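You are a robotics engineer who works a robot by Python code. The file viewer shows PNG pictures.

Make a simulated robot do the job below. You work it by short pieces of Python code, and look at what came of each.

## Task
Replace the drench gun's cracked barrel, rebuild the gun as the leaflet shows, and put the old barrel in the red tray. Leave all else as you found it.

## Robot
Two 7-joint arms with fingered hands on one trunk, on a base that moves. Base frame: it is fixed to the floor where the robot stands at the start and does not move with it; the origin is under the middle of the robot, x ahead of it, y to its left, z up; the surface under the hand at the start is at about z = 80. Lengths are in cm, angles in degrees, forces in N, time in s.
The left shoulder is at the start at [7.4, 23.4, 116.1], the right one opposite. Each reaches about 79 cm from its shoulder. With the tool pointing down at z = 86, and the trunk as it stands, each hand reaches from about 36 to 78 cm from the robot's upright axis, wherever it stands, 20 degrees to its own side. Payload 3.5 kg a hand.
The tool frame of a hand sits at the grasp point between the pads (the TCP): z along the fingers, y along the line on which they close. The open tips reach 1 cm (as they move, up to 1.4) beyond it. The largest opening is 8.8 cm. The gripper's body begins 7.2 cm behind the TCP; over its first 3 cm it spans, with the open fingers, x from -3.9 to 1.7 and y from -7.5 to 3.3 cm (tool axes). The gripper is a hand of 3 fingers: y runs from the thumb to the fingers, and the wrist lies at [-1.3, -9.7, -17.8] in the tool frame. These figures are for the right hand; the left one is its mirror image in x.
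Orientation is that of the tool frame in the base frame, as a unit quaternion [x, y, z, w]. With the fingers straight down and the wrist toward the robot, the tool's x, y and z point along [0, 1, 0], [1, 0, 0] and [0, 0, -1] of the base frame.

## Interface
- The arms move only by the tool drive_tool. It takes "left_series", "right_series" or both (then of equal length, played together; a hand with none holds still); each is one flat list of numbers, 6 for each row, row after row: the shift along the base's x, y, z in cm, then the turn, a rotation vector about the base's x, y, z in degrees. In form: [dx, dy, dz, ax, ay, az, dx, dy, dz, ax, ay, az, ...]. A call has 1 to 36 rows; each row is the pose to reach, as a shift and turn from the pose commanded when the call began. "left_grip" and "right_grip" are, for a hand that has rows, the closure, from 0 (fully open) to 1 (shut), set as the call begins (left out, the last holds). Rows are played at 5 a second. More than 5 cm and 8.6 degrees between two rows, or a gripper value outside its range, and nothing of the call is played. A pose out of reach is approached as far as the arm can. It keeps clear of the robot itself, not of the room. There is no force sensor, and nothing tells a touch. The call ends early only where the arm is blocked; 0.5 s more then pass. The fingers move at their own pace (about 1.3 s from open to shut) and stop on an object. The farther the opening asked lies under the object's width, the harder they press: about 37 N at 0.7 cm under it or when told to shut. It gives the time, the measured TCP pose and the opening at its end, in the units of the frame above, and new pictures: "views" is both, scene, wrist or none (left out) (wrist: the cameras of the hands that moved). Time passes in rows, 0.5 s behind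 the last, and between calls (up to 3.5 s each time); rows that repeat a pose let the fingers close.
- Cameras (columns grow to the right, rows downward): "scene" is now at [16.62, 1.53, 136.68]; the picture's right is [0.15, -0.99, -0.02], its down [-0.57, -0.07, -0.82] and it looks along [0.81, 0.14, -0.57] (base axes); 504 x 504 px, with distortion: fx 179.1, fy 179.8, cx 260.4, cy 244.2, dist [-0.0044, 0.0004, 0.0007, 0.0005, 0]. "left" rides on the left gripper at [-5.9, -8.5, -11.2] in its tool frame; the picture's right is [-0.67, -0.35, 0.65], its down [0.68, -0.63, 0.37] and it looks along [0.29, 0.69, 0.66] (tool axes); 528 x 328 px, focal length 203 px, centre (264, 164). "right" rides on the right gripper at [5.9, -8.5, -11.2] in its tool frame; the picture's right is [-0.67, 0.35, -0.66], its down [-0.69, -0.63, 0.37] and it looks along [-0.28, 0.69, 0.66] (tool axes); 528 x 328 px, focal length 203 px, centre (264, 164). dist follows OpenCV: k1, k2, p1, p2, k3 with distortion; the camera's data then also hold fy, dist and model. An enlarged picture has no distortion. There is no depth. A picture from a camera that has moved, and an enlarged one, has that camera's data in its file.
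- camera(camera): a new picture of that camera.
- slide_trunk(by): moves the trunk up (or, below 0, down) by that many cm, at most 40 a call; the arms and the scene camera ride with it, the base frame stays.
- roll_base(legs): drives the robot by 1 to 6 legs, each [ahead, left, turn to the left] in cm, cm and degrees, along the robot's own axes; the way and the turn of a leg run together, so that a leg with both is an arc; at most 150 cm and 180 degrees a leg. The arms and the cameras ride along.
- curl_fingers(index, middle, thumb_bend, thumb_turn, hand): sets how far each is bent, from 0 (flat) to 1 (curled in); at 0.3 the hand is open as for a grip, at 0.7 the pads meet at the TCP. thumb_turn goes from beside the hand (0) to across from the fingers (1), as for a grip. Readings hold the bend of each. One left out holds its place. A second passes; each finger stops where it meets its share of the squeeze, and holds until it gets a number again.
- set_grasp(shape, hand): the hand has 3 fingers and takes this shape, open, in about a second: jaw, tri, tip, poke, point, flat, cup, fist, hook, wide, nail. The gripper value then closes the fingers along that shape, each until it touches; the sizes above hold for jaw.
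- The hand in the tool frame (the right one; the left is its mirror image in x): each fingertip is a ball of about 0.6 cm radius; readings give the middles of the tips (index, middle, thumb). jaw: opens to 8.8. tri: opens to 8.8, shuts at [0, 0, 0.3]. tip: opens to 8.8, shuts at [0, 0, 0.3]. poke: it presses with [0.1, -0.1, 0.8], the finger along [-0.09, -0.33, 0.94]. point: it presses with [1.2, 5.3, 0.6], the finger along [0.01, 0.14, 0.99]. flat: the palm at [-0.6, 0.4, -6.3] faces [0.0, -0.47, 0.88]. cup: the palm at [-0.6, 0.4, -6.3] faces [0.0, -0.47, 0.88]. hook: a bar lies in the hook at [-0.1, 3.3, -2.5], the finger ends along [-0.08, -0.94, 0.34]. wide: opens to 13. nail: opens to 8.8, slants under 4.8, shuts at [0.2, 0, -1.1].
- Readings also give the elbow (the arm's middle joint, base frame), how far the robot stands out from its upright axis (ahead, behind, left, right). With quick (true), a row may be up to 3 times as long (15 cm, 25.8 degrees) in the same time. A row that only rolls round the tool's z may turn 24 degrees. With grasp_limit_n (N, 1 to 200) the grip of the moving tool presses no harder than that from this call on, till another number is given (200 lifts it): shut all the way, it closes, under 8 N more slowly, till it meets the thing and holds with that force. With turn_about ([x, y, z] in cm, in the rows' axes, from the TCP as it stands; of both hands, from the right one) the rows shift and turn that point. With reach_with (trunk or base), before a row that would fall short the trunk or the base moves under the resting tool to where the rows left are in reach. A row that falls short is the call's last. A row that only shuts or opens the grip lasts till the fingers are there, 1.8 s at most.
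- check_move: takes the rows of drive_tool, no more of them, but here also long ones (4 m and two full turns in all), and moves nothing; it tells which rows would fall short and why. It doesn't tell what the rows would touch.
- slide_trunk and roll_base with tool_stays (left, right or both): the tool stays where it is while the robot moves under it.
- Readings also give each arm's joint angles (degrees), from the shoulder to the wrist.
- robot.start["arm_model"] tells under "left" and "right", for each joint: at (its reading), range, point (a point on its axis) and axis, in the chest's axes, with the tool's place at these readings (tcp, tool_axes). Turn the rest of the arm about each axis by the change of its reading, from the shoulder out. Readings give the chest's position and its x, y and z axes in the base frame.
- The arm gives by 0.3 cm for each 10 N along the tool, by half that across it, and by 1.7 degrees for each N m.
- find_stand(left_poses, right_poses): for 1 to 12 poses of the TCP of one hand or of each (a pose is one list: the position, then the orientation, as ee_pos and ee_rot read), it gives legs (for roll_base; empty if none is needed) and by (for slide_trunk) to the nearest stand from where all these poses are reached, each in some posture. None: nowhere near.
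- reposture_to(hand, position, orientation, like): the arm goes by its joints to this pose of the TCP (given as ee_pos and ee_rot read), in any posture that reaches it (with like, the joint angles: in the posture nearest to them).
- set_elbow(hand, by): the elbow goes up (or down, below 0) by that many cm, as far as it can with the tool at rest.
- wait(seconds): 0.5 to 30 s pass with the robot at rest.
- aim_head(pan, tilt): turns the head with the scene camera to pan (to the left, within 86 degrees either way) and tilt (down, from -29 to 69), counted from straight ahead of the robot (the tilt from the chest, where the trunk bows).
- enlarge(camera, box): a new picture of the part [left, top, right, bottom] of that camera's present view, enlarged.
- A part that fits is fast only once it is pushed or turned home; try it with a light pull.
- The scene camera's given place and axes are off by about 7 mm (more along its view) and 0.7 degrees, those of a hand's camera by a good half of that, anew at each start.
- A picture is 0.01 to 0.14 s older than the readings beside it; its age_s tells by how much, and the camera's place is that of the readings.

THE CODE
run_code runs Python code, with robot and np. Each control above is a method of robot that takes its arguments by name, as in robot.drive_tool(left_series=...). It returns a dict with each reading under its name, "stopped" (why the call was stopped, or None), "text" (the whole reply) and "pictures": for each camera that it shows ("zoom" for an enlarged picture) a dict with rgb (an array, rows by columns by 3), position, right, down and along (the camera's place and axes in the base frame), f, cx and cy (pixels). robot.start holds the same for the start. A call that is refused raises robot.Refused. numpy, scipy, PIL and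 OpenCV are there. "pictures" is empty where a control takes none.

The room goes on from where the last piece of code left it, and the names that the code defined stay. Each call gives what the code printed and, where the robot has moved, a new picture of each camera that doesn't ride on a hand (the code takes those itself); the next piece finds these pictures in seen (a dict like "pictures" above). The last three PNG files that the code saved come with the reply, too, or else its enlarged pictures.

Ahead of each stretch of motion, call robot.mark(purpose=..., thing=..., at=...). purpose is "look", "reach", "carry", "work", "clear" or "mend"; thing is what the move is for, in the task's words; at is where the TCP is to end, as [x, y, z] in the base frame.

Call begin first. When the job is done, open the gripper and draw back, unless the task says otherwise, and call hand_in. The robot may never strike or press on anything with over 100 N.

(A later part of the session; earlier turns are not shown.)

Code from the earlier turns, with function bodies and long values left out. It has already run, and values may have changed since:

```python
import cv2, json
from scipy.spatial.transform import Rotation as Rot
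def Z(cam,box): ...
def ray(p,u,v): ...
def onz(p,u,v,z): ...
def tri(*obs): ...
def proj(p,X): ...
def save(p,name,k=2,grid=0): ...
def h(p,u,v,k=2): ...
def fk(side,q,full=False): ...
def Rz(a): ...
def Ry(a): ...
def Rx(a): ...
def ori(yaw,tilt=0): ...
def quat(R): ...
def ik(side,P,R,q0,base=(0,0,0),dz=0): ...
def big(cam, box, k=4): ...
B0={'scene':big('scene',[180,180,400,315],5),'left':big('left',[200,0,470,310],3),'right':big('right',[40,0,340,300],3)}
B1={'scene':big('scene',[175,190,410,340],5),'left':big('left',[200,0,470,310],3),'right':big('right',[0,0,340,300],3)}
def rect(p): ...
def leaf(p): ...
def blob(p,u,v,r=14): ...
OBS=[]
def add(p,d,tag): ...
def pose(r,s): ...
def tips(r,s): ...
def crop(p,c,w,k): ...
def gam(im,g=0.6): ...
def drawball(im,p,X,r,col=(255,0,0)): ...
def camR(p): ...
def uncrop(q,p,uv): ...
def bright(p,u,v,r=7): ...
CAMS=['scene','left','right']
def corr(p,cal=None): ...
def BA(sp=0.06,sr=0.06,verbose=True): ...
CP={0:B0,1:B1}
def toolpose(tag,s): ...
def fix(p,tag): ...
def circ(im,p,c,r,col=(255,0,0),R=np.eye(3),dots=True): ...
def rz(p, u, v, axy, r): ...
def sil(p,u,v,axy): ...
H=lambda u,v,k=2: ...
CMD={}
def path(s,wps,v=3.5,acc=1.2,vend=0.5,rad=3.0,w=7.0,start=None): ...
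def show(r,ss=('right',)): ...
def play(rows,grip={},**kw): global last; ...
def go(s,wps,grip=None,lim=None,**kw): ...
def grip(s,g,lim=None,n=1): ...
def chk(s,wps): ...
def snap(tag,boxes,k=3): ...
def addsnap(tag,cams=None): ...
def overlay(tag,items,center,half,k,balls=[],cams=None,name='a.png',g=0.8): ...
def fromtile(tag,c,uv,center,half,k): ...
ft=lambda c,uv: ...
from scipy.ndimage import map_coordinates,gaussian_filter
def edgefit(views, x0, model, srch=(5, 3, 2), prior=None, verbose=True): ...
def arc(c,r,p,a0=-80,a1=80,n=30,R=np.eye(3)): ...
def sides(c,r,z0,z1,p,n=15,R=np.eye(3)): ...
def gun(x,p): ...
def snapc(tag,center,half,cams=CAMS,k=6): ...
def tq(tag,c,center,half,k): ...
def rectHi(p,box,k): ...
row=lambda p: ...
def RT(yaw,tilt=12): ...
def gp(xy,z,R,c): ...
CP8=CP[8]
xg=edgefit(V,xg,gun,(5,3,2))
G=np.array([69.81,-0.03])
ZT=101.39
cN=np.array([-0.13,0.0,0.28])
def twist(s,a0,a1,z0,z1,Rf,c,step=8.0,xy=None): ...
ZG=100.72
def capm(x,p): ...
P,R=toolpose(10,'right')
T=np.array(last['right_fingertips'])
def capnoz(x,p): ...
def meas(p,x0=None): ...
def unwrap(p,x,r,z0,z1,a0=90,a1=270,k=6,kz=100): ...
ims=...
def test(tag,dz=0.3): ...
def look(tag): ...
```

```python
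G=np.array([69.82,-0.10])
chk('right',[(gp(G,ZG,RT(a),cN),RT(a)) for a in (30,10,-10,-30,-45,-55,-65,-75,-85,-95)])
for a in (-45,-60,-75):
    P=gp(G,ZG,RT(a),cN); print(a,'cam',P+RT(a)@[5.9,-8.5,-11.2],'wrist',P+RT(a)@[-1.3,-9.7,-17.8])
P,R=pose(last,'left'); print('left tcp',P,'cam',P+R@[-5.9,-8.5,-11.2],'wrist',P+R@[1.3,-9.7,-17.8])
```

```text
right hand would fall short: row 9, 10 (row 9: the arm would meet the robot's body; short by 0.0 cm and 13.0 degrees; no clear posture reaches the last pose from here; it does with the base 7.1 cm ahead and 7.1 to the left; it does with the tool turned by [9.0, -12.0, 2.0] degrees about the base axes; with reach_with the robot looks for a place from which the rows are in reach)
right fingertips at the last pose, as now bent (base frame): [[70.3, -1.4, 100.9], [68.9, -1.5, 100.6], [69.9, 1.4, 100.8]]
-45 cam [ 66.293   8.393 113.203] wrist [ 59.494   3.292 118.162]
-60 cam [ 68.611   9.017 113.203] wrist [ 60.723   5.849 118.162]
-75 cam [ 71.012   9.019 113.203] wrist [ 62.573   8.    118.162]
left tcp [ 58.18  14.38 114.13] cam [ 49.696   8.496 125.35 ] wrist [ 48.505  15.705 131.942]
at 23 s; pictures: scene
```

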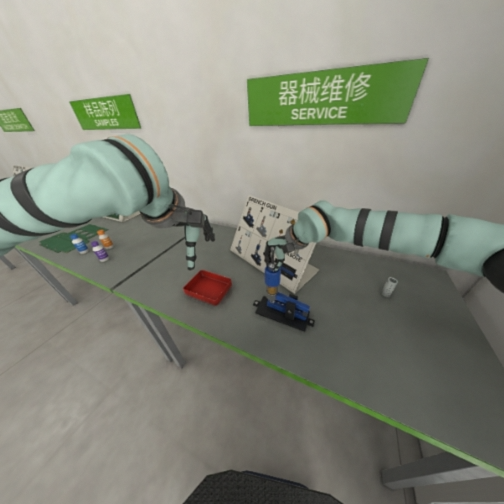

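```python
A0,A1=-55,40
def back(a_from,a_to,z,Rf,c,g):
    rows=twist('right',a_from,a_to,z,z,Rf,c,step=8.4)
    first=np.r_[gp(G,z,Rf(a_from),c)-CMD['right'][0],0,0,0]
    return play({'right':np.vstack([first,rows])},{'right':g})
def stroke(a0,a1,z0,z1,Rf,c,lim,lift=0.25):
    grip('right',1,lim=lim)
    rows=twist('right',a0,a1,z0,z1,Rf,c,step=8.4)
    if lift: rows=np.vstack([rows,rows[-1]+[0,0,lift,0,0,0]])
    return play({'right':rows})
robot.mark(purpose='work',thing='nozzle',at=list(gp(G,ZG,RT(A1),cN)))
back(45,A0,ZG,RT,cN,0.58)
stroke(A0,A1,ZG,ZG+0.04,RT,cN,18)
look(12)
```

```text
t 25.7 stopped None chest [14.53, -4.77, 114.68]
right cmd [ 69.876  -0.06  101.021] err [ 0.094 -0.02  -0.061] rot [-0.    0.25 -1.21] w 3.73 tips [[0.57, 2.56, 0.29], [-1.04, 2.59, 0.3], [0.0, -2.46, 0.21]] q [124.6, 13.6, -107.7, 67.9, -118.6, 99.8, -74.7]
t 27.2 stopped None chest [14.55, -4.81, 114.68]
right cmd [ 69.876  -0.06  101.021] err [ 0.144 -0.05  -0.051] rot [ 0.14  0.17 -1.2 ] w 1.94 tips [[0.46, 1.54, 0.35], [-0.91, 1.41, 0.29], [-0.01, -1.61, 0.25]] q [124.7, 13.6, -107.7, 68.0, -118.6, 99.8, -74.7]
t 30.5 stopped None chest [14.62, -4.81, 114.67]
right cmd [ 69.776  -0.047 101.311] err [ 0.154  0.227 -0.201] rot [ 0.15 -0.25 -0.89] w 1.59 tips [[0.59, 1.35, 0.43], [-0.91, 1.41, 0.29], [-0.01, -1.61, 0.25]] q [107.8, 38.9, -91.2, 81.8, -93.1, 46.8, -161.1]
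scene fit [ 69.881  -0.055 100.009   0.046] n 172 med 0.28
left fit [69.994 -0.161 99.931  0.064] n 156 med 0.4
right fit [ 69.937  -0.011 100.065   0.064] n 152 med 0.58
at 31 s; pictures: scene, a.png
```

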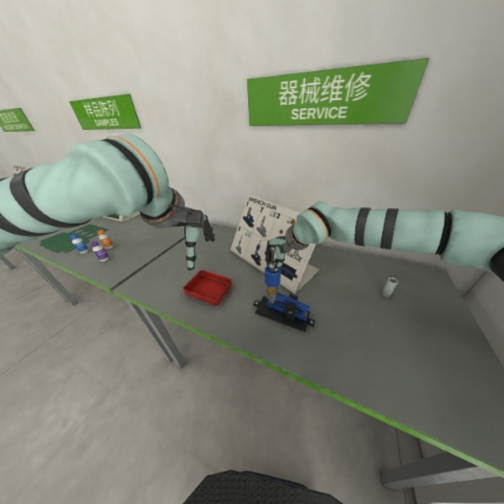

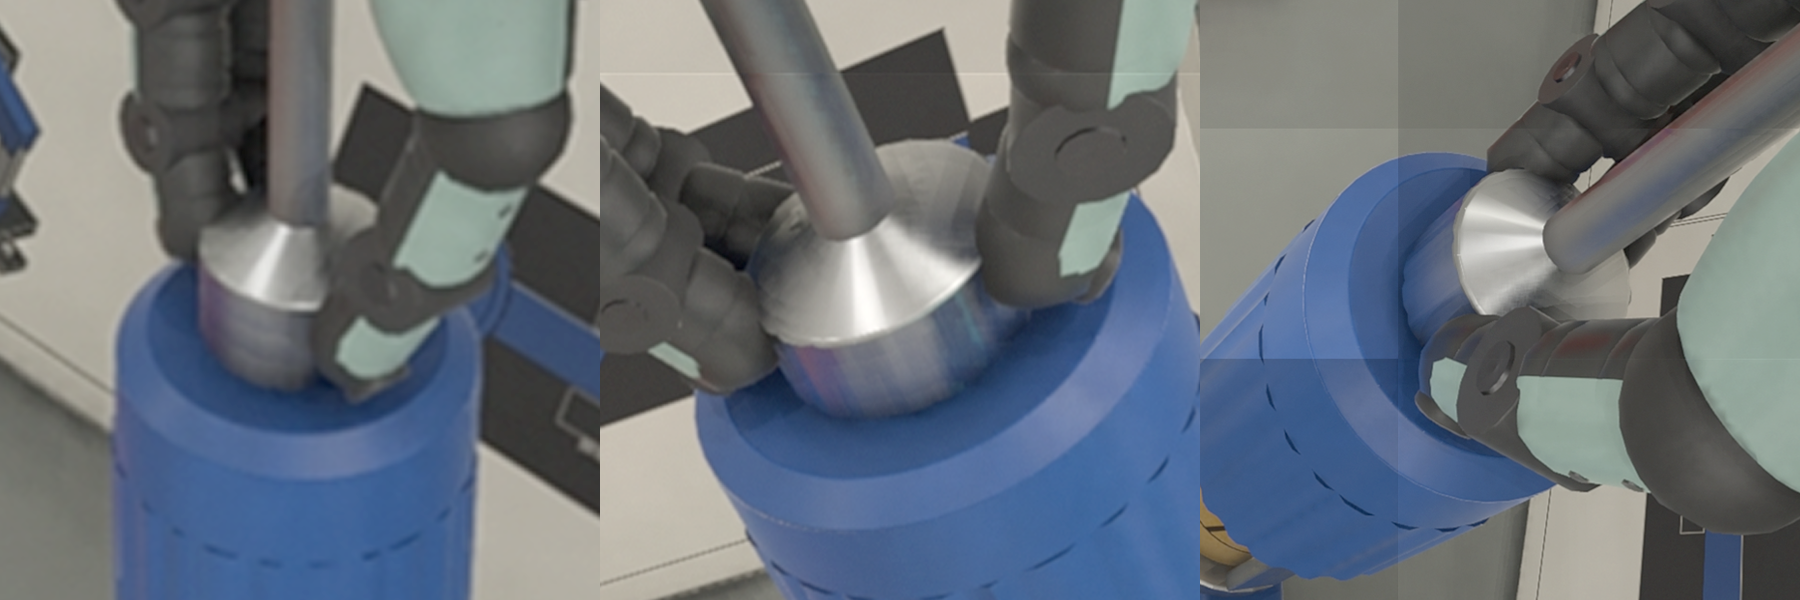

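```python
G=np.array([69.79,-0.12]); ZG=100.78
back(A1,A0,ZG,RT,cN,0.58)
stroke(A0,A1,ZG,ZG+0.04,RT,cN,18)
look(13)
```

```text
t 33.9 stopped None chest [14.69, -4.89, 114.8]
right cmd [ 69.846  -0.08  101.081] err [0.104 0.02  0.209] rot [-0.14 -0.17 -0.99] w 3.71 tips [[0.59, 2.49, 0.35], [-1.05, 2.42, 0.25], [-0.06, -2.5, 0.27]] q [125.9, 13.4, -109.4, 68.5, -116.3, 98.0, -73.7]
t 35.2 stopped None chest [14.7, -4.88, 114.8]
right cmd [ 69.846  -0.08  101.081] err [0.054 0.15  0.039] rot [-0.21  0.05 -0.99] w 1.99 tips [[0.51, 1.57, 0.29], [-0.86, 1.37, 0.32], [-0.02, -1.54, 0.19]] q [125.9, 13.4, -109.5, 68.4, -116.3, 98.1, -73.8]
t 38.2 stopped None chest [14.65, -4.91, 114.88]
right cmd [ 69.746  -0.067 101.371] err [ 0.224 -0.013 -0.041] rot [ 0.07 -0.22 -0.63] w 1.77 tips [[0.51, 1.57, 0.29], [-0.9, 1.53, 0.39], [-0.05, -1.53, 0.17]] q [107.7, 38.8, -91.5, 81.5, -92.6, 46.5, -161.6]
scene fit [70.084 -0.013 99.782  0.109] n 169 med 0.25
left fit [69.688 -0.087 99.905  0.108] n 169 med 0.48
right fit [69.94  -0.05  99.929  0.119] n 145 med 0.66
at 38 s; pictures: scene, a.png
```

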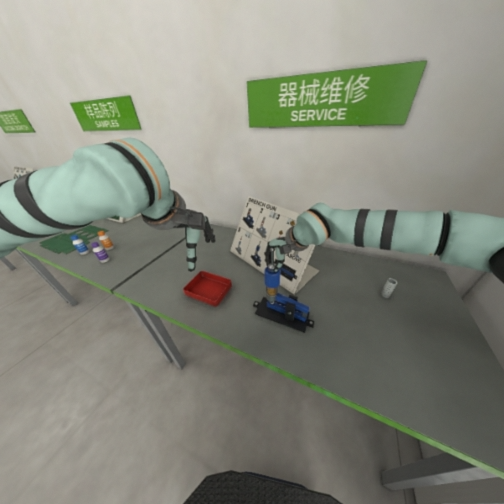

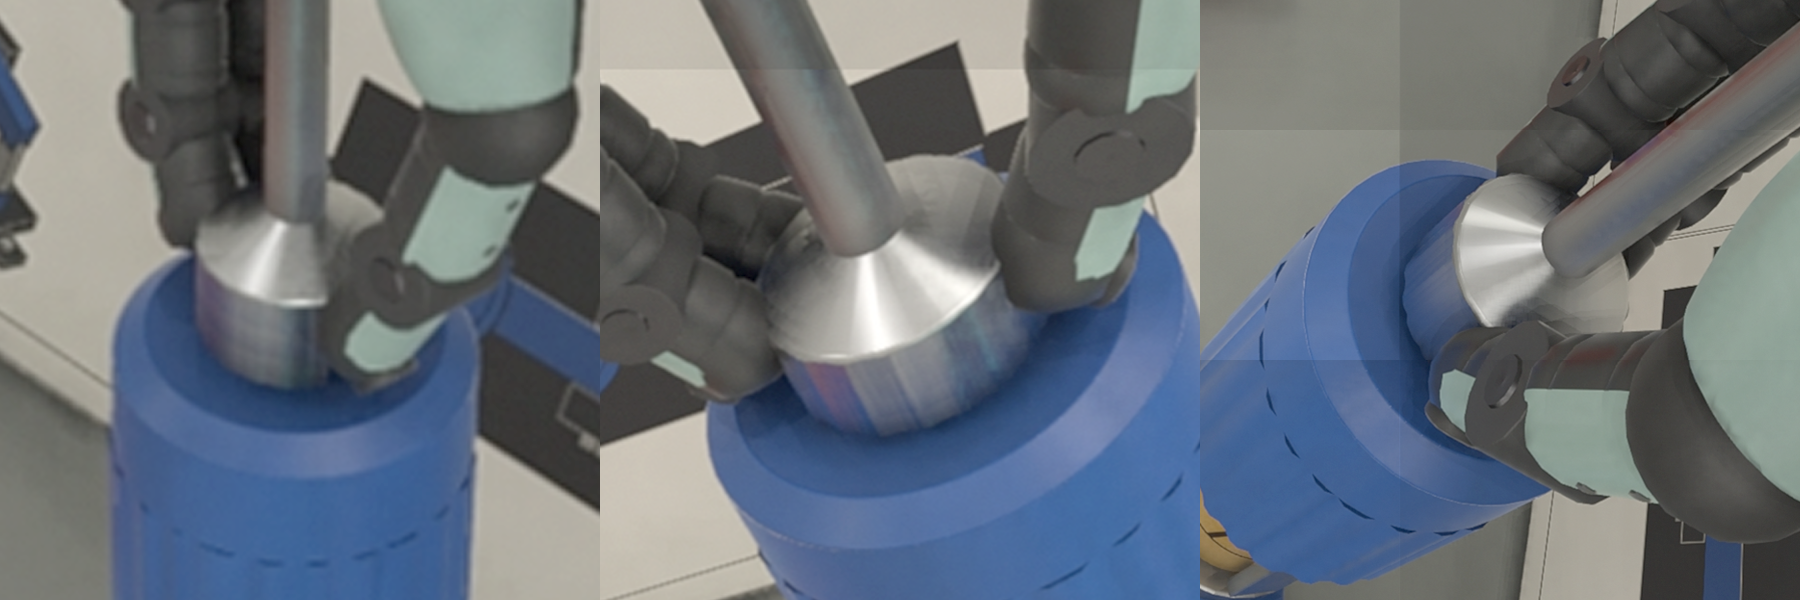

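```python
ZG=100.8
back(A1,A0,ZG,RT,cN,0.58)
stroke(A0,A1,ZG,ZG+0.04,RT,cN,18)
look(14)
```

```text
t 41.5 stopped None chest [14.6, -4.85, 114.97]
right cmd [ 69.846  -0.08  101.101] err [0.064 0.02  0.149] rot [ 0.08 -0.1  -0.97] w 3.7 tips [[0.51, 2.45, 0.29], [-0.89, 2.48, 0.24], [-0.05, -2.49, 0.16]] q [125.6, 13.4, -109.7, 68.6, -116.1, 97.4, -73.2]
t 42.8 stopped None chest [14.62, -4.89, 114.97]
right cmd [ 69.846  -0.08  101.101] err [ 0.114 -0.06   0.199] rot [-0.04 -0.14 -0.87] w 1.86 tips [[0.59, 1.6, 0.36], [-0.9, 1.28, 0.42], [-0.01, -1.94, 0.28]] q [125.5, 13.3, -109.7, 68.4, -116.2, 97.4, -73.3]
t 46.0 stopped None chest [14.83, -4.89, 114.83]
right cmd [ 69.746  -0.067 101.391] err [ 0.304  0.017 -0.101] rot [ 0.16  0.   -0.77] w 1.58 tips [[0.48, 1.44, 0.39], [-0.98, 1.35, 0.28], [-0.11, -1.56, 0.19]] q [108.6, 38.9, -92.9, 81.6, -91.0, 45.4, -161.5]
scene fit [ 69.87   -0.033 100.032   0.114] n 168 med 0.39
left fit [69.883 -0.053 99.869  0.145] n 167 med 0.36
right fit [69.985 -0.118 99.92   0.166] n 154 med 0.59
at 46 s; pictures: scene, a.png
```

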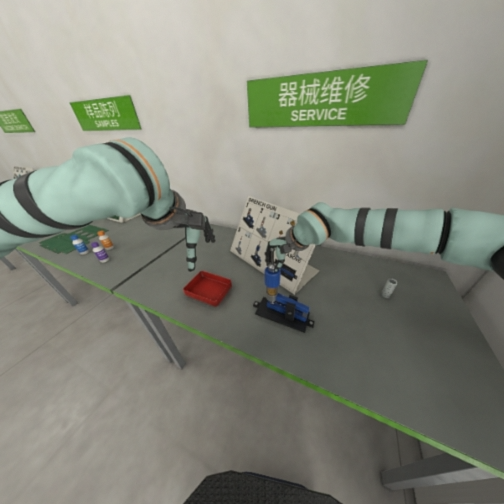

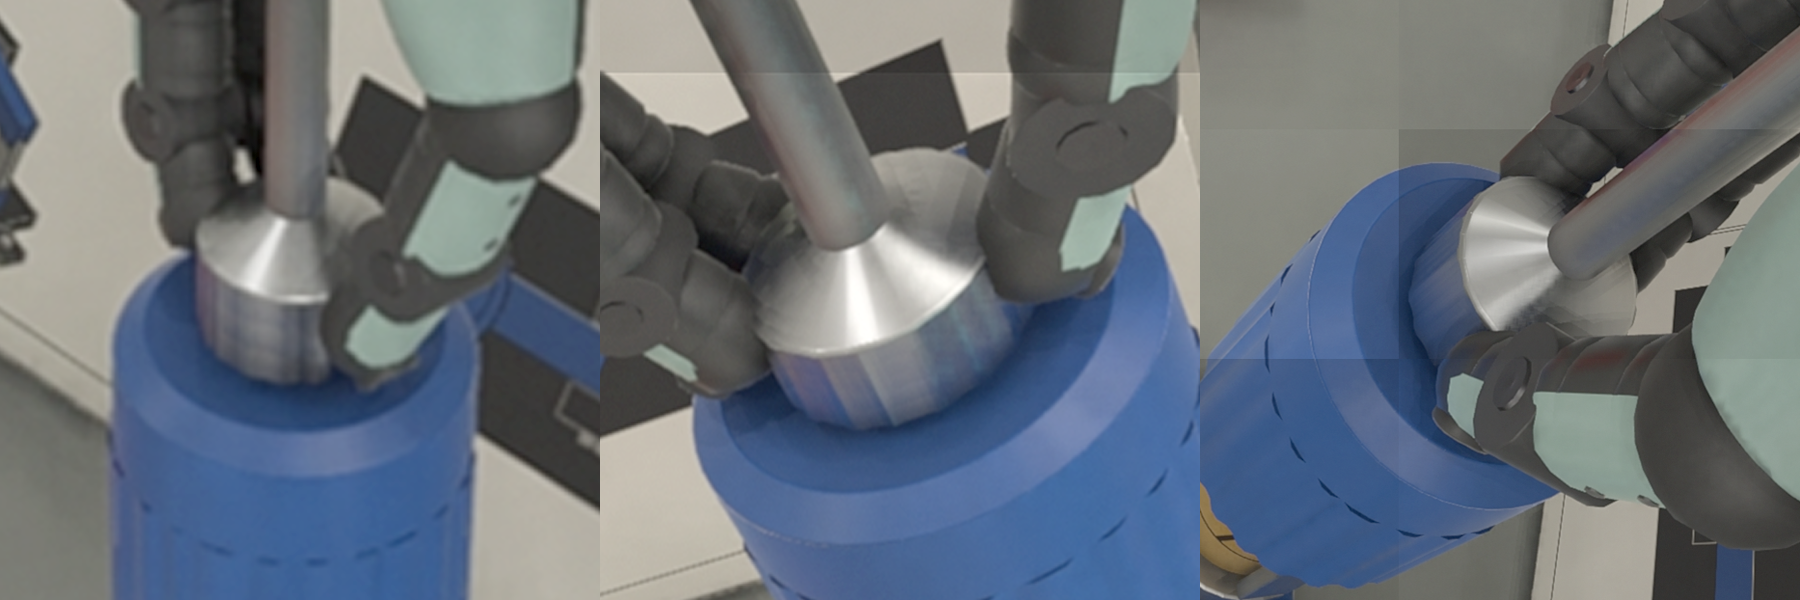

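```python
G=np.array([69.76,-0.12]); ZG=100.8
back(A1,A0,ZG,RT,cN,0.58)
stroke(A0,A1,ZG,ZG+0.04,RT,cN,18)
look(15)
```

```text
t 49.1 stopped None chest [14.56, -4.91, 114.91]
right cmd [ 69.816  -0.08  101.101] err [0.034 0.2   0.109] rot [ 0.1   0.14 -0.74] w 3.77 tips [[0.5, 2.34, 0.37], [-0.77, 2.41, 0.34], [-0.03, -2.61, 0.32]] q [126.4, 13.1, -111.1, 68.5, -113.8, 95.8, -73.0]
t 50.4 stopped None chest [14.52, -4.75, 115.04]
right cmd [ 69.816  -0.08  101.101] err [0.104 0.01  0.039] rot [-0.08  0.09 -1.08] w 1.94 tips [[0.49, 1.59, 0.36], [-0.81, 1.4, 0.36], [0.01, -1.71, 0.23]] q [126.5, 12.9, -111.2, 68.2, -113.7, 96.2, -73.0]
t 53.5 stopped None chest [14.76, -4.96, 114.98]
right cmd [ 69.716  -0.067 101.391] err [ 0.354 -0.033 -0.001] rot [-0.06 -0.4  -0.99] w 1.67 tips [[0.58, 1.54, 0.28], [-0.81, 1.4, 0.36], [-0.14, -1.47, 0.23]] q [109.6, 38.8, -94.4, 82.0, -90.4, 44.4, -160.6]
scene fit [ 69.832  -0.053 100.03    0.171] n 174 med 0.27
left fit [69.876 -0.061 99.87   0.195] n 168 med 0.48
right fit [69.993 -0.182 99.925  0.202] n 150 med 0.72
at 53 s; pictures: scene, a.png
```

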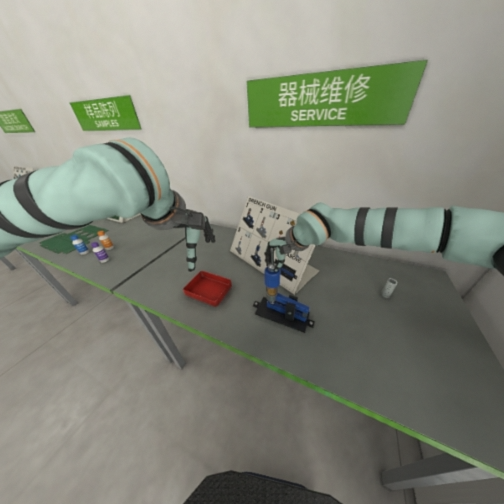

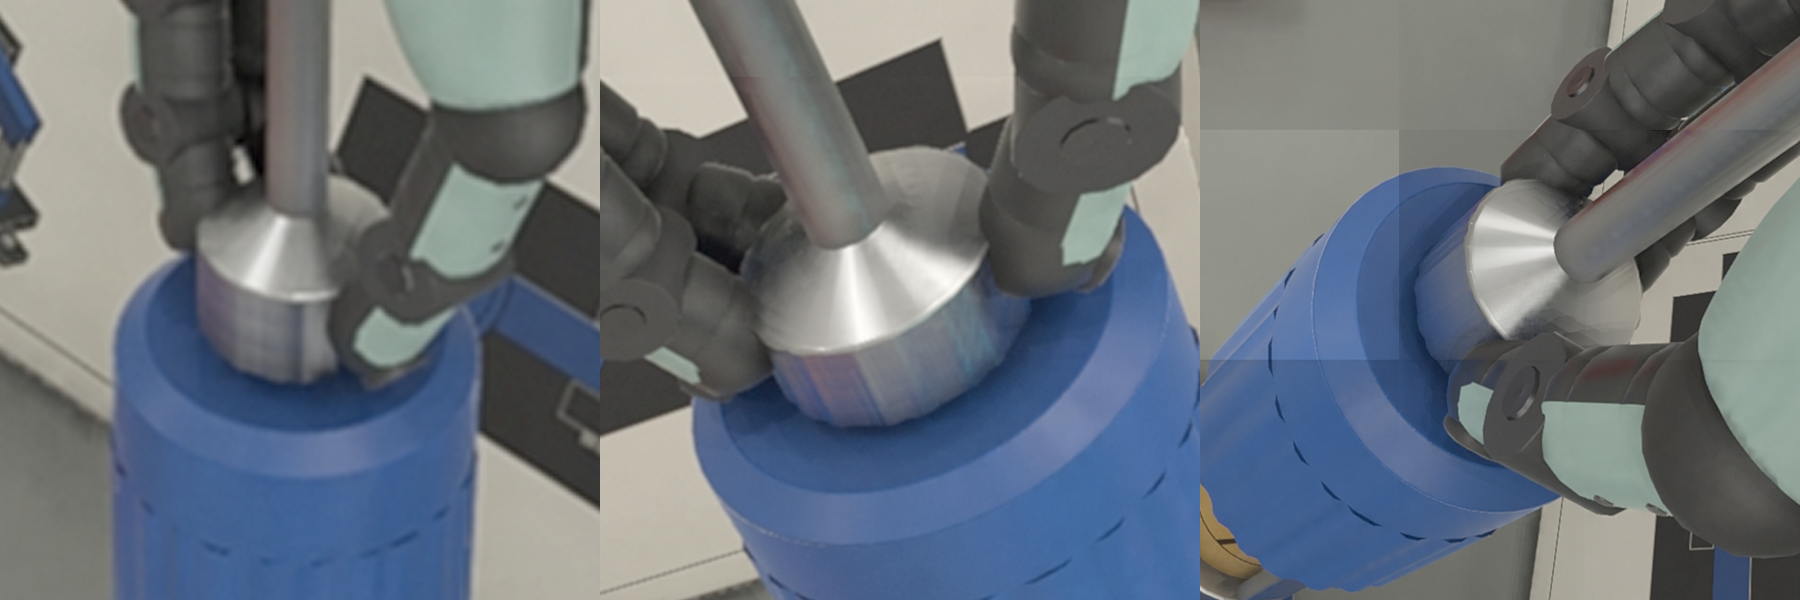

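```python
G=np.array([69.86,-0.02]); ZG=100.85
back(A1,A0,ZG,RT,cN,0.58)
stroke(A0,A1,ZG,ZG+0.04,RT,cN,18,lift=0.3)
look(16)
```

```text
t 56.7 stopped None chest [14.62, -4.73, 114.93]
right cmd [ 69.916   0.02  101.151] err [ 0.124 -0.04   0.079] rot [ 0.01  0.12 -0.96] w 3.58 tips [[0.61, 2.38, 0.46], [-0.86, 2.44, 0.37], [-0.08, -2.5, 0.17]] q [127.4, 12.2, -112.9, 67.6, -111.4, 94.6, -73.0]
t 58.4 stopped None chest [14.67, -4.74, 114.93]
right cmd [ 69.916   0.02  101.151] err [0.184 0.08  0.089] rot [-0.01  0.1  -0.71] w 1.66 tips [[0.5, 1.25, 0.41], [-0.84, 1.36, 0.32], [0.18, -1.71, 0.18]] q [127.4, 12.1, -112.9, 67.4, -111.5, 94.5, -73.1]
t 61.6 stopped None chest [14.74, -4.81, 114.9]
right cmd [ 69.816   0.033 101.491] err [ 0.204  0.097 -0.191] rot [ 0.14  0.26 -0.85] w 1.44 tips [[0.5, 1.25, 0.41], [-0.84, 1.36, 0.32], [-0.07, -1.56, 0.23]] q [110.1, 38.4, -95.0, 81.3, -88.6, 44.1, -161.4]
scene fit [ 69.888  -0.029 100.003   0.207] n 165 med 0.27
left fit [69.825  0.019 99.864  0.223] n 166 med 0.45
right fit [ 69.946  -0.191 100.077  -0.101] n 128 med 0.56
at 62 s; pictures: scene, a.png
```

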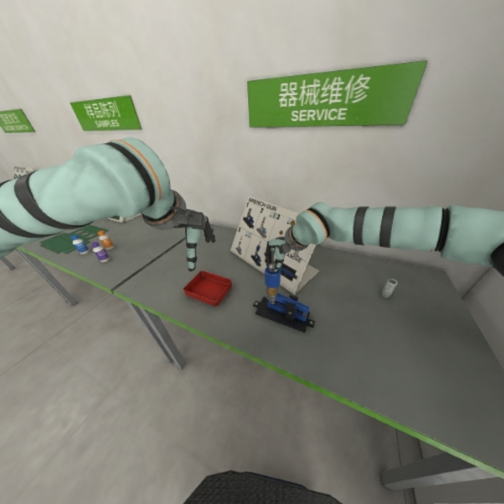

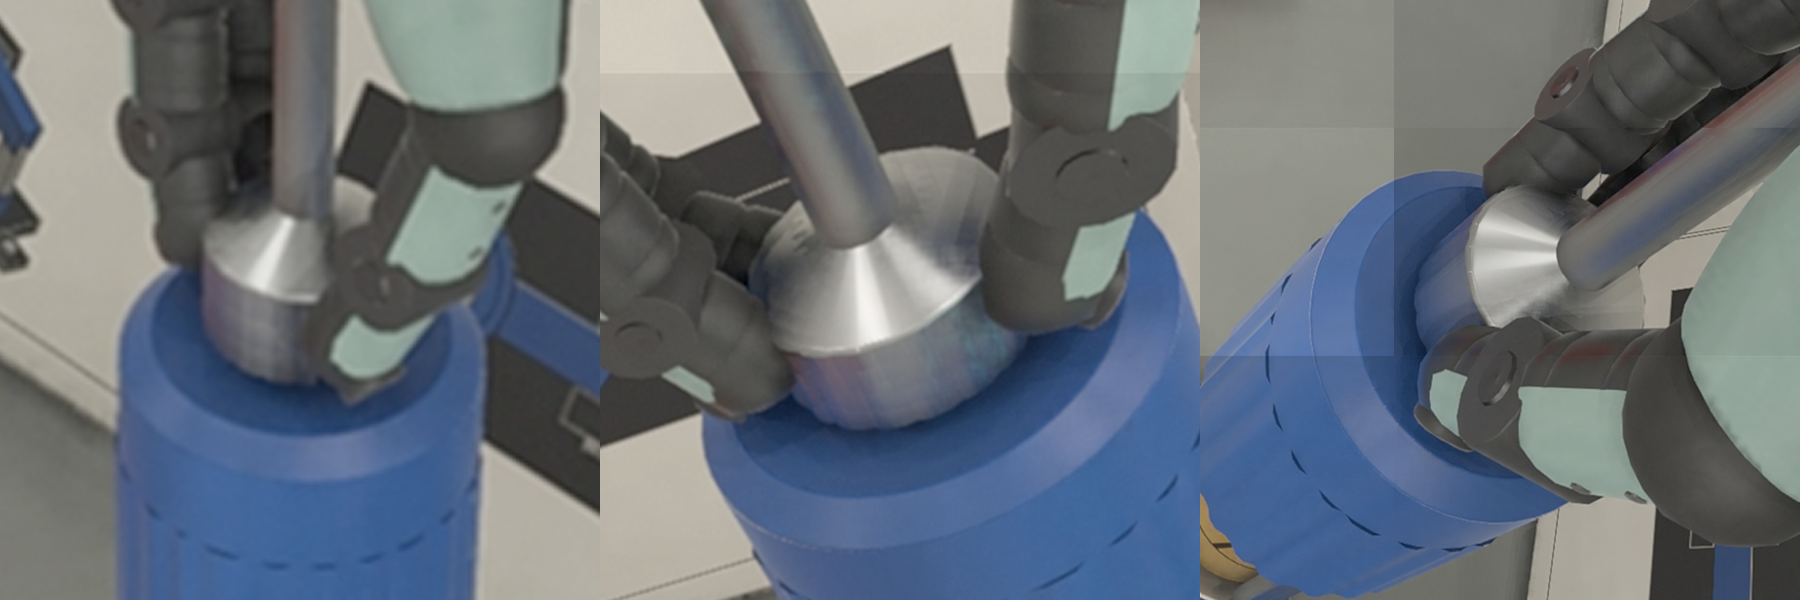

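```python
def look(tag,dz=0.0):
    snapc(tag,[*G,101],4.5)
    out=[]
    for c in CAMS:
        print(c,end=' '); out.append(meas(CP[tag][c],np.array([69.9,-0.06,99.95,dz])))
    overlay(tag,[],[*G,100.5],4,250,g=0.7)
    return np.median(out,0)
ZG=100.88
back(A1,A0,ZG,RT,cN,0.58)
stroke(A0,A1,ZG,ZG+0.04,RT,cN,18,lift=0.3)
look(17,0.27)
```

```text
t 64.9 stopped None chest [14.6, -4.79, 114.9]
right cmd [ 69.916   0.02  101.181] err [0.044 0.14  0.069] rot [-0.05  0.2  -0.6 ] w 3.56 tips [[0.5, 2.44, 0.41], [-0.97, 2.42, 0.42], [-0.04, -2.46, 0.29]] q [128.2, 11.9, -114.1, 67.8, -109.8, 93.3, -72.6]
t 66.2 stopped None chest [14.68, -4.8, 114.95]
right cmd [ 69.916   0.02  101.181] err [ 0.244  0.14  -0.031] rot [-0.08  0.09 -1.08] w 1.84 tips [[0.53, 1.36, 0.3], [-0.86, 1.4, 0.44], [0.02, -1.65, 0.24]] q [128.2, 11.6, -114.2, 67.2, -109.6, 93.7, -72.8]
t 69.3 stopped None chest [14.71, -4.8, 114.94]
right cmd [ 69.816   0.033 101.521] err [ 0.184  0.157 -0.181] rot [ 0.3   0.06 -0.88] w 1.64 tips [[0.52, 1.26, 0.32], [-1.06, 1.44, 0.45], [0.02, -1.65, 0.24]] q [110.5, 38.4, -95.7, 81.3, -87.7, 43.3, -161.5]
scene fit [69.952 -0.012 99.946  0.249] n 171 med 0.25
left fit [69.823  0.025 99.867  0.277] n 165 med 0.38
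right fit [69.977 -0.113 99.951  0.274] n 165 med 0.58
at 69 s; pictures: scene, a.png
```

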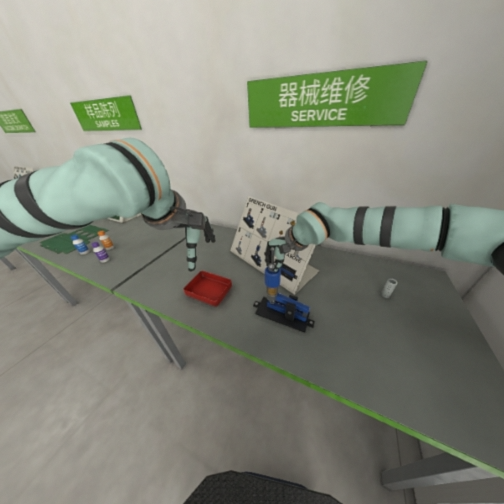

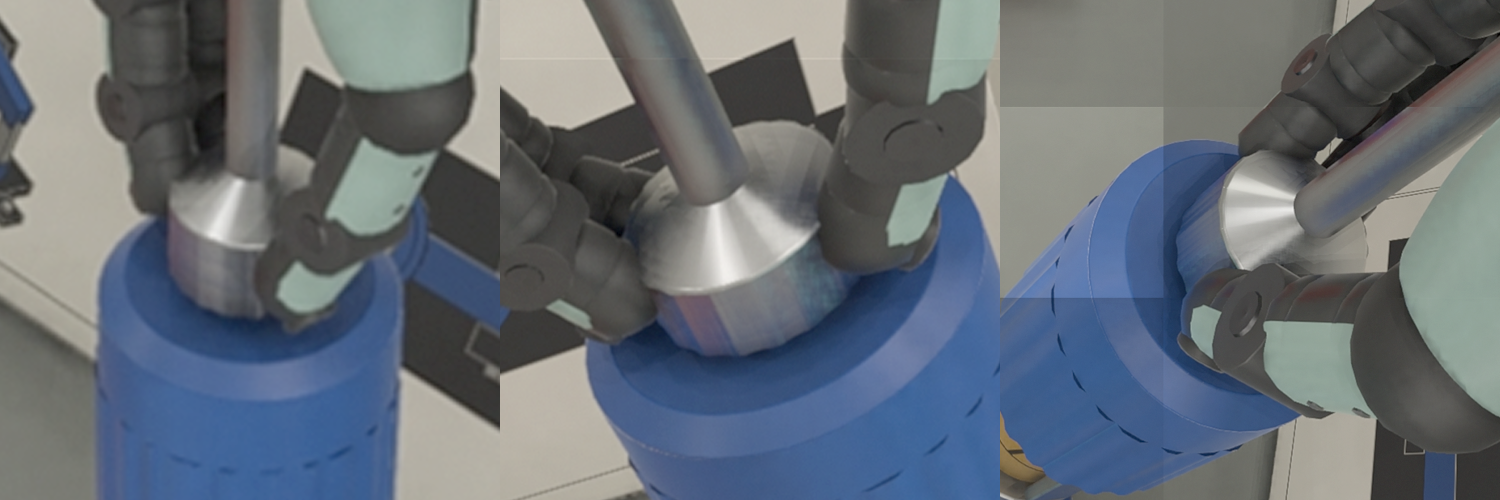

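```python
ZG=100.9
back(A1,A0,ZG,RT,cN,0.58)
stroke(A0,A1,ZG,ZG+0.04,RT,cN,18,lift=0.3)
look(18,0.33)
```

```text
t 72.5 stopped None chest [14.64, -4.67, 114.67]
right cmd [ 69.916   0.02  101.201] err [ 0.084  0.12  -0.041] rot [ 0.16  0.04 -0.96] w 3.72 tips [[0.49, 2.56, 0.31], [-0.88, 2.41, 0.28], [0.02, -2.49, 0.14]] q [129.7, 11.4, -116.1, 67.8, -106.7, 91.6, -71.9]
t 73.8 stopped None chest [14.68, -4.72, 114.67]
right cmd [ 69.916   0.02  101.201] err [ 0.164  0.09  -0.061] rot [ 0.07 -0.1  -0.86] w 1.86 tips [[0.51, 1.37, 0.28], [-1.01, 1.42, 0.44], [-0.05, -1.69, 0.23]] q [129.7, 11.4, -116.1, 67.8, -106.8, 91.5, -72.0]
t 77.1 stopped None chest [14.75, -4.83, 114.72]
right cmd [ 69.816   0.033 101.541] err [-0.026  0.117 -0.221] rot [ 0.09  0.16 -0.86] w 1.66 tips [[0.37, 1.29, 0.31], [-0.91, 1.37, 0.23], [-0.05, -1.69, 0.23]] q [111.8, 38.4, -97.1, 81.4, -85.9, 42.5, -161.7]
scene fit [69.939 -0.038 99.956  0.306] n 172 med 0.27
left fit [69.82   0.01  99.869  0.312] n 165 med 0.48
right fit [69.907 -0.088 99.948  0.322] n 165 med 0.49
at 77 s; pictures: scene, a.png
```

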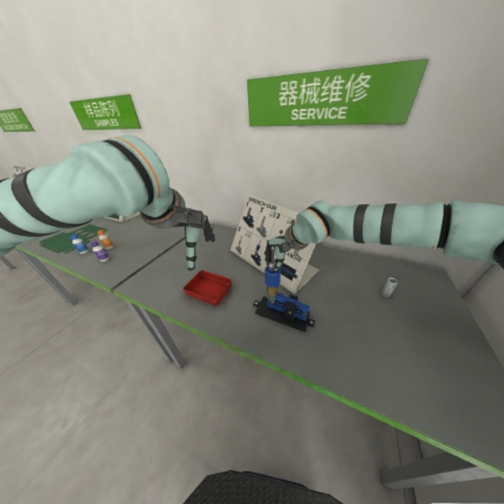

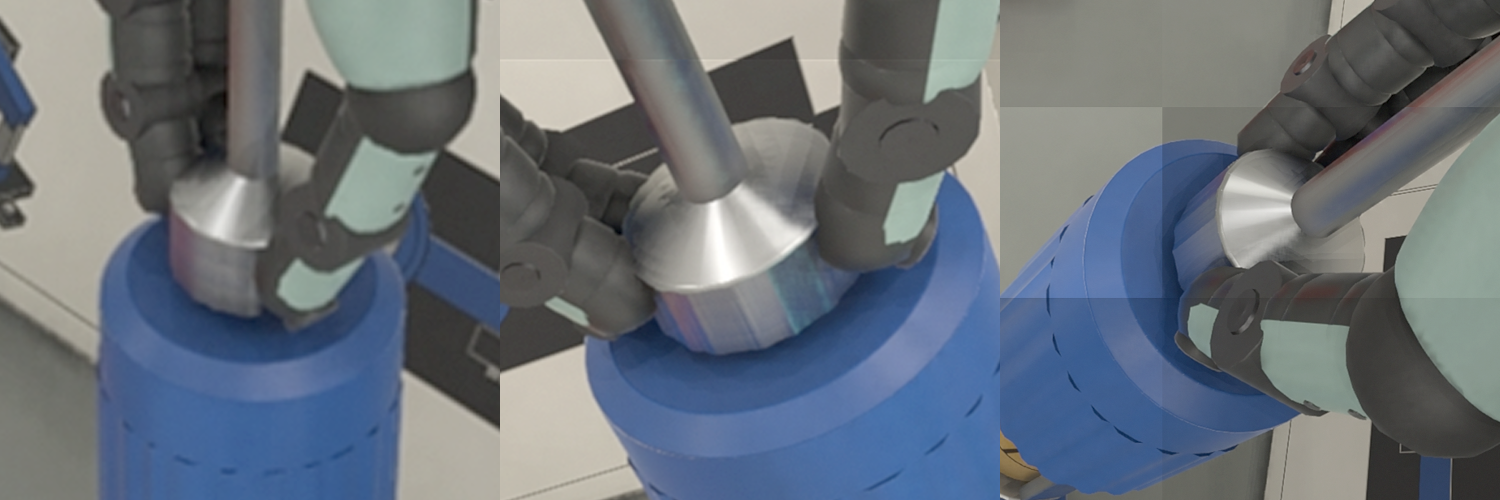

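```python
rise=0.31; nst=8
for i in range(3):
    ZG=100.63+rise
    back(A1,A0,ZG,RT,cN,0.58)
    r=stroke(A0,A1,ZG,ZG+0.04,RT,cN,18,lift=0.3); nst+=1
    x=look(19+i,rise+0.06); print('stroke',nst,'rise',x[3])
    d=x[3]-rise; rise=x[3]
    if r['stopped'] or not(0.015<d<0.075): break
```

```text
t 80.2 stopped None chest [14.57, -4.69, 114.78]
right cmd [ 69.916   0.02  101.241] err [0.054 0.    0.009] rot [ 0.06  0.38 -1.09] w 3.8 tips [[0.49, 2.41, 0.37], [-0.85, 2.52, 0.25], [-0.08, -2.55, 0.21]] q [131.0, 10.7, -118.2, 67.6, -103.5, 89.7, -71.8]
t 81.9 stopped None chest [14.61, -4.71, 114.78]
right cmd [ 69.916   0.02  101.241] err [ 0.104  0.    -0.011] rot [-0.01  0.1  -0.71] w 2.08 tips [[0.48, 1.56, 0.32], [-1.04, 1.55, 0.33], [0.14, -1.49, 0.17]] q [131.0, 10.7, -118.2, 67.7, -103.6, 89.6, -71.8]
t 85.2 stopped None chest [14.78, -4.84, 114.86]
right cmd [ 69.816   0.033 101.581] err [ 0.014  0.197 -0.221] rot [-0.   -0.06 -0.71] w 1.68 tips [[0.48, 1.37, 0.36], [-0.87, 1.47, 0.24], [0.01, -1.5, 0.13]] q [112.6, 38.3, -98.5, 81.3, -84.2, 41.6, -162.1]
scene fit [69.951 -0.031 99.921  0.347] n 179 med 0.25
left fit [69.912 -0.092 99.785  0.345] n 174 med 0.45
right fit [69.975 -0.099 99.984  0.371] n 151 med 0.51
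stroke 9 rise 0.34669597941675256
t 88.5 stopped None chest [14.68, -4.77, 114.59]
right cmd [ 69.916   0.02  101.278] err [ 0.064 -0.05   0.162] rot [-0.13  0.19 -0.97] w 3.53 tips [[0.51, 2.37, 0.34], [-1.0, 2.44, 0.4], [-0.02, -2.51, 0.31]] q [131.9, 10.6, -119.0, 67.7, -102.2, 89.2, -72.0]
t 90.0 stopped None chest [14.71, -4.77, 114.61]
right cmd [ 69.916   0.02  101.278] err [ 0.114 -0.05   0.132] rot [-0.14  0.19 -0.86] w 1.52 tips [[0.61, 1.35, 0.37], [-0.94, 1.49, 0.29], [0.1, -1.53, 0.28]] q [131.9, 10.6, -119.0, 67.7, -102.3, 89.1, -72.0]
t 93.1 stopped None chest [14.62, -4.9, 114.64]
right cmd [ 69.816   0.033 101.618] err [ 0.064  0.117 -0.188] rot [ 0.04 -0.19 -0.98] w 1.44 tips [[0.5, 1.27, 0.39], [-0.94, 1.49, 0.29], [-0.02, -1.54, 0.18]] q [113.5, 38.4, -99.2, 81.6, -84.0, 41.1, -161.4]
scene fit [69.95  -0.036 99.929  0.37 ] n 169 med 0.26
left fit [69.939 -0.104 99.772  0.389] n 168 med 0.47
right fit [69.979 -0.235 99.851  0.433] n 151 med 0.52
stroke 10 rise 0.38856106397481494
t 96.2 stopped None chest [14.67, -4.72, 114.51]
right cmd [ 69.916   0.02  101.319] err [0.094 0.06  0.061] rot [-0.28  0.26 -0.87] w 3.68 tips [[0.46, 2.46, 0.34], [-0.93, 2.38, 0.34], [-0.02, -2.48, 0.29]] q [133.2, 9.9, -120.9, 67.5, -99.4, 87.7, -72.0]
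t 97.5 stopped None chest [14.7, -4.76, 114.51]
right cmd [ 69.916   0.02  101.319] err [0.134 0.02  0.021] rot [-0.26  0.15 -0.77] w 1.91 tips [[0.55, 1.53, 0.26], [-0.87, 1.55, 0.36], [0.01, -1.62, 0.2]] q [133.2, 9.9, -121.0, 67.6, -99.5, 87.6, -72.0]
t 100.8 stopped None chest [14.79, -4.88, 114.55]
right cmd [ 69.816   0.033 101.659] err [ 0.104  0.167 -0.079] rot [ 0.09 -0.09 -0.98] w 1.7 tips [[0.47, 1.28, 0.23], [-0.84, 1.39, 0.42], [0.01, -1.62, 0.2]] q [113.9, 38.4, -99.6, 81.6, -83.3, 40.9, -161.5]
scene fit [69.943 -0.032 99.927  0.43 ] n 168 med 0.27
left fit [69.937 -0.088 99.773  0.421] n 169 med 0.46
right fit [69.916 -0.149 99.895  0.478] n 152 med 0.59
stroke 11 rise 0.429547652693303
at 101 s; pictures: scene, a.png
```

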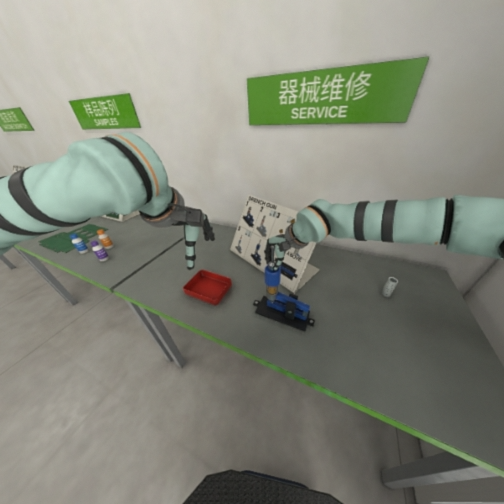

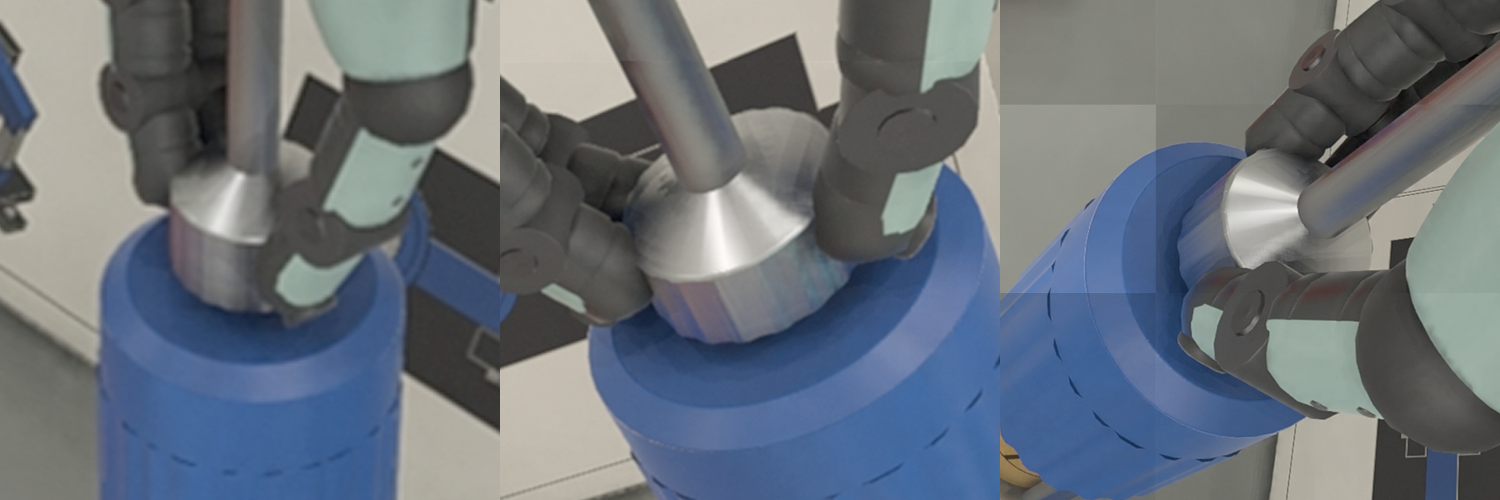

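```python
import io,contextlib
def quiet(f,*a,**k):
    with contextlib.redirect_stdout(io.StringIO()): return f(*a,**k)
for i in range(5):
    ZG=100.63+rise
    quiet(back,A1,A0,ZG,RT,cN,0.58)
    r=quiet(stroke,A0,A1,ZG,ZG+0.04,RT,cN,18,lift=0.3); nst+=1; show(r)
    x=quiet(look,30+i,rise+0.06); print('stroke',nst,'rise',x)
    d=x[3]-rise; rise=x[3]
    if r['stopped'] or not(0.015<d<0.075): break
```

```text
t 109.4 stopped None chest [14.55, -4.82, 114.86]
right cmd [ 69.816   0.033 101.7  ] err [0.024 0.107 0.11 ] rot [-0.11 -0.25 -0.98] w 1.89 tips [[0.62, 1.39, 0.24], [-0.8, 1.5, 0.4], [-0.14, -1.53, 0.19]] q [109.9, 38.8, -93.9, 81.7, -90.2, 45.0, -160.8]
stroke 12 rise [69.921 -0.053 99.867  0.737]
at 109 s; pictures: scene, a.png
```

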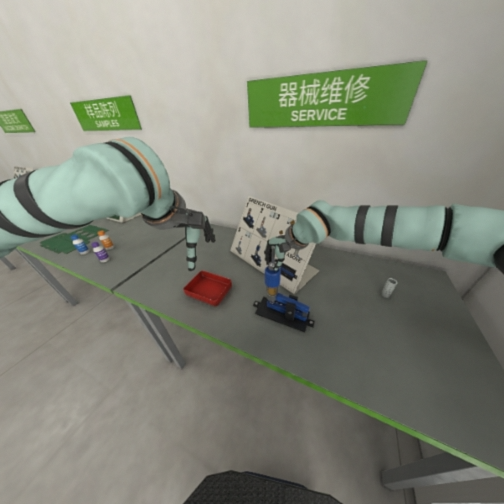

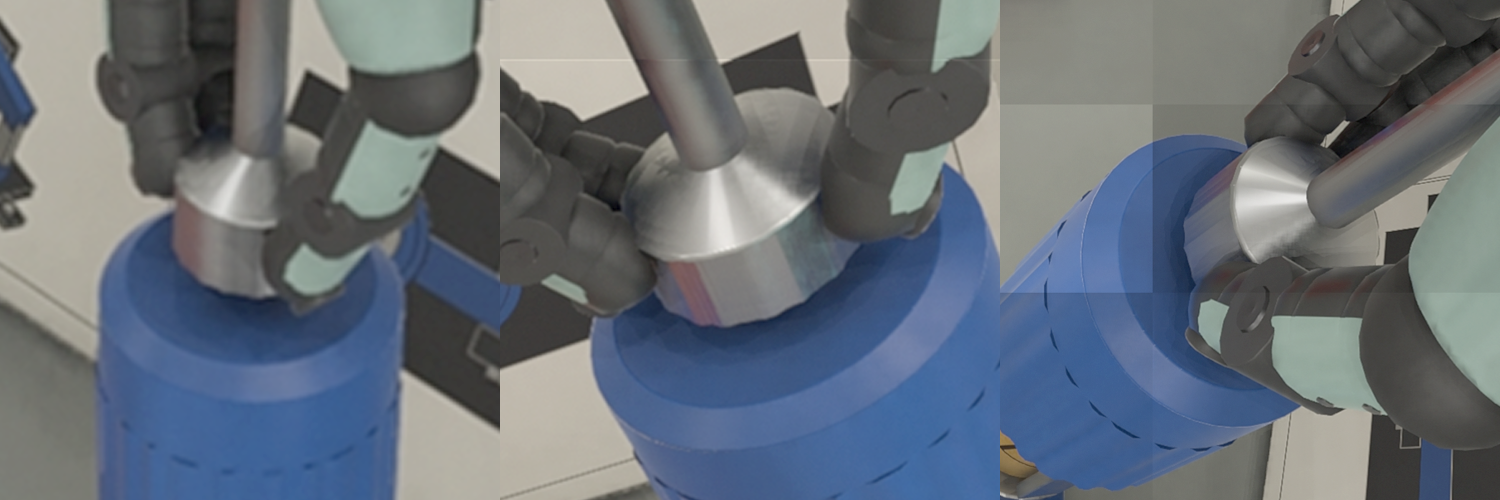

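```python
print(len(OBS))
FL=tri((fix(B1['scene'],1),399,618),(fix(B1['left'],1),576,547),(fix(B1['right'],1),83,257),(fix(B0['scene'],0),461,538),(fix(CP[9]['right'],9),254,826))
FR=tri((fix(B1['scene'],1),648,708),(fix(B1['right'],1),330,564),(fix(B0['scene'],0),682,602),(fix(CP[9]['right'],9),617,904))
print(FL,FR)
def edge(x,p):
    t=np.linspace(0.08,0.92,40)[:,None]; a=np.array([x[0],FL[0][1],x[2]]); b=np.array([x[1],FR[0][1],x[2]])
    return [a+(b-a)*t]
V=[fix(B0['scene'],0),fix(B0['left'],0),fix(B0['right'],0),fix(B1['scene'],1),fix(B1['right'],1),fix(CP[2]['left'],2),fix(CP[9]['right'],9)]
xe=edgefit(V,[FL[0][0],FR[0][0],80.4],edge,(5,3,2))
```

```text
12
(array([67.185,  5.651, 80.317]), [0.05, 0.03, 0.08, 0.08, 0.01]) (array([ 62.67 , -11.568,  80.614]), [0.01, 0.03, 0.03, 0.02])
fit [67.163 62.645 80.399] n 280 med 0.22
at 109 s; pictures: none, as the robot has not moved
```

```python
NZ=np.array([66,-38.]); ZTAB=80.33
Pc,Rc=CMD['right']; Pd=gp(NZ,0,RT(0),cN); Pd[2]=81.3
robot.mark(purpose='carry',thing='nozzle',at=list(Pd))
r=go('right',[(Pc+[0,0,3.2],Rc),(Pd+[0,3,11],RT(3)),(Pd+[0,0,4],RT(0)),(Pd+[0,0,0.7],RT(0))],rad=2.2,acc=0.9)
snapc(40,[*NZ,83],7,cams=['scene','right'])
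overlay(40,[([*NZ,ZTAB+0.65],1.29),([*NZ,ZTAB+2.06],1.29)],[*NZ,83],6,330,balls=[([*NZ,ZTAB+8],.6)],g=0.7)
snap(41,{'scene':[240,240,320,335],'left':[300,40,476,160]})
save(np.hstack([CP[41]['scene']['rgb'][:360],CP[41]['left']['rgb']]),'b.png',2)
import os
os.remove('scene.png');os.remove('left.png')
```

```text
t 114.9 stopped None chest [14.38, -5.06, 115.04]
right cmd [ 66.    -37.931  82.   ] err [ 0.07  -0.019  0.06 ] rot [-0.06  0.02 -0.98] w 1.89 tips [[0.62, 1.39, 0.24], [-1.01, 1.52, 0.26], [0.1, -1.5, 0.2]] q [77.2, 79.7, -101.5, 101.1, -141.2, 24.4, -106.5]
at 115 s; pictures: scene, a.png, b.png
```

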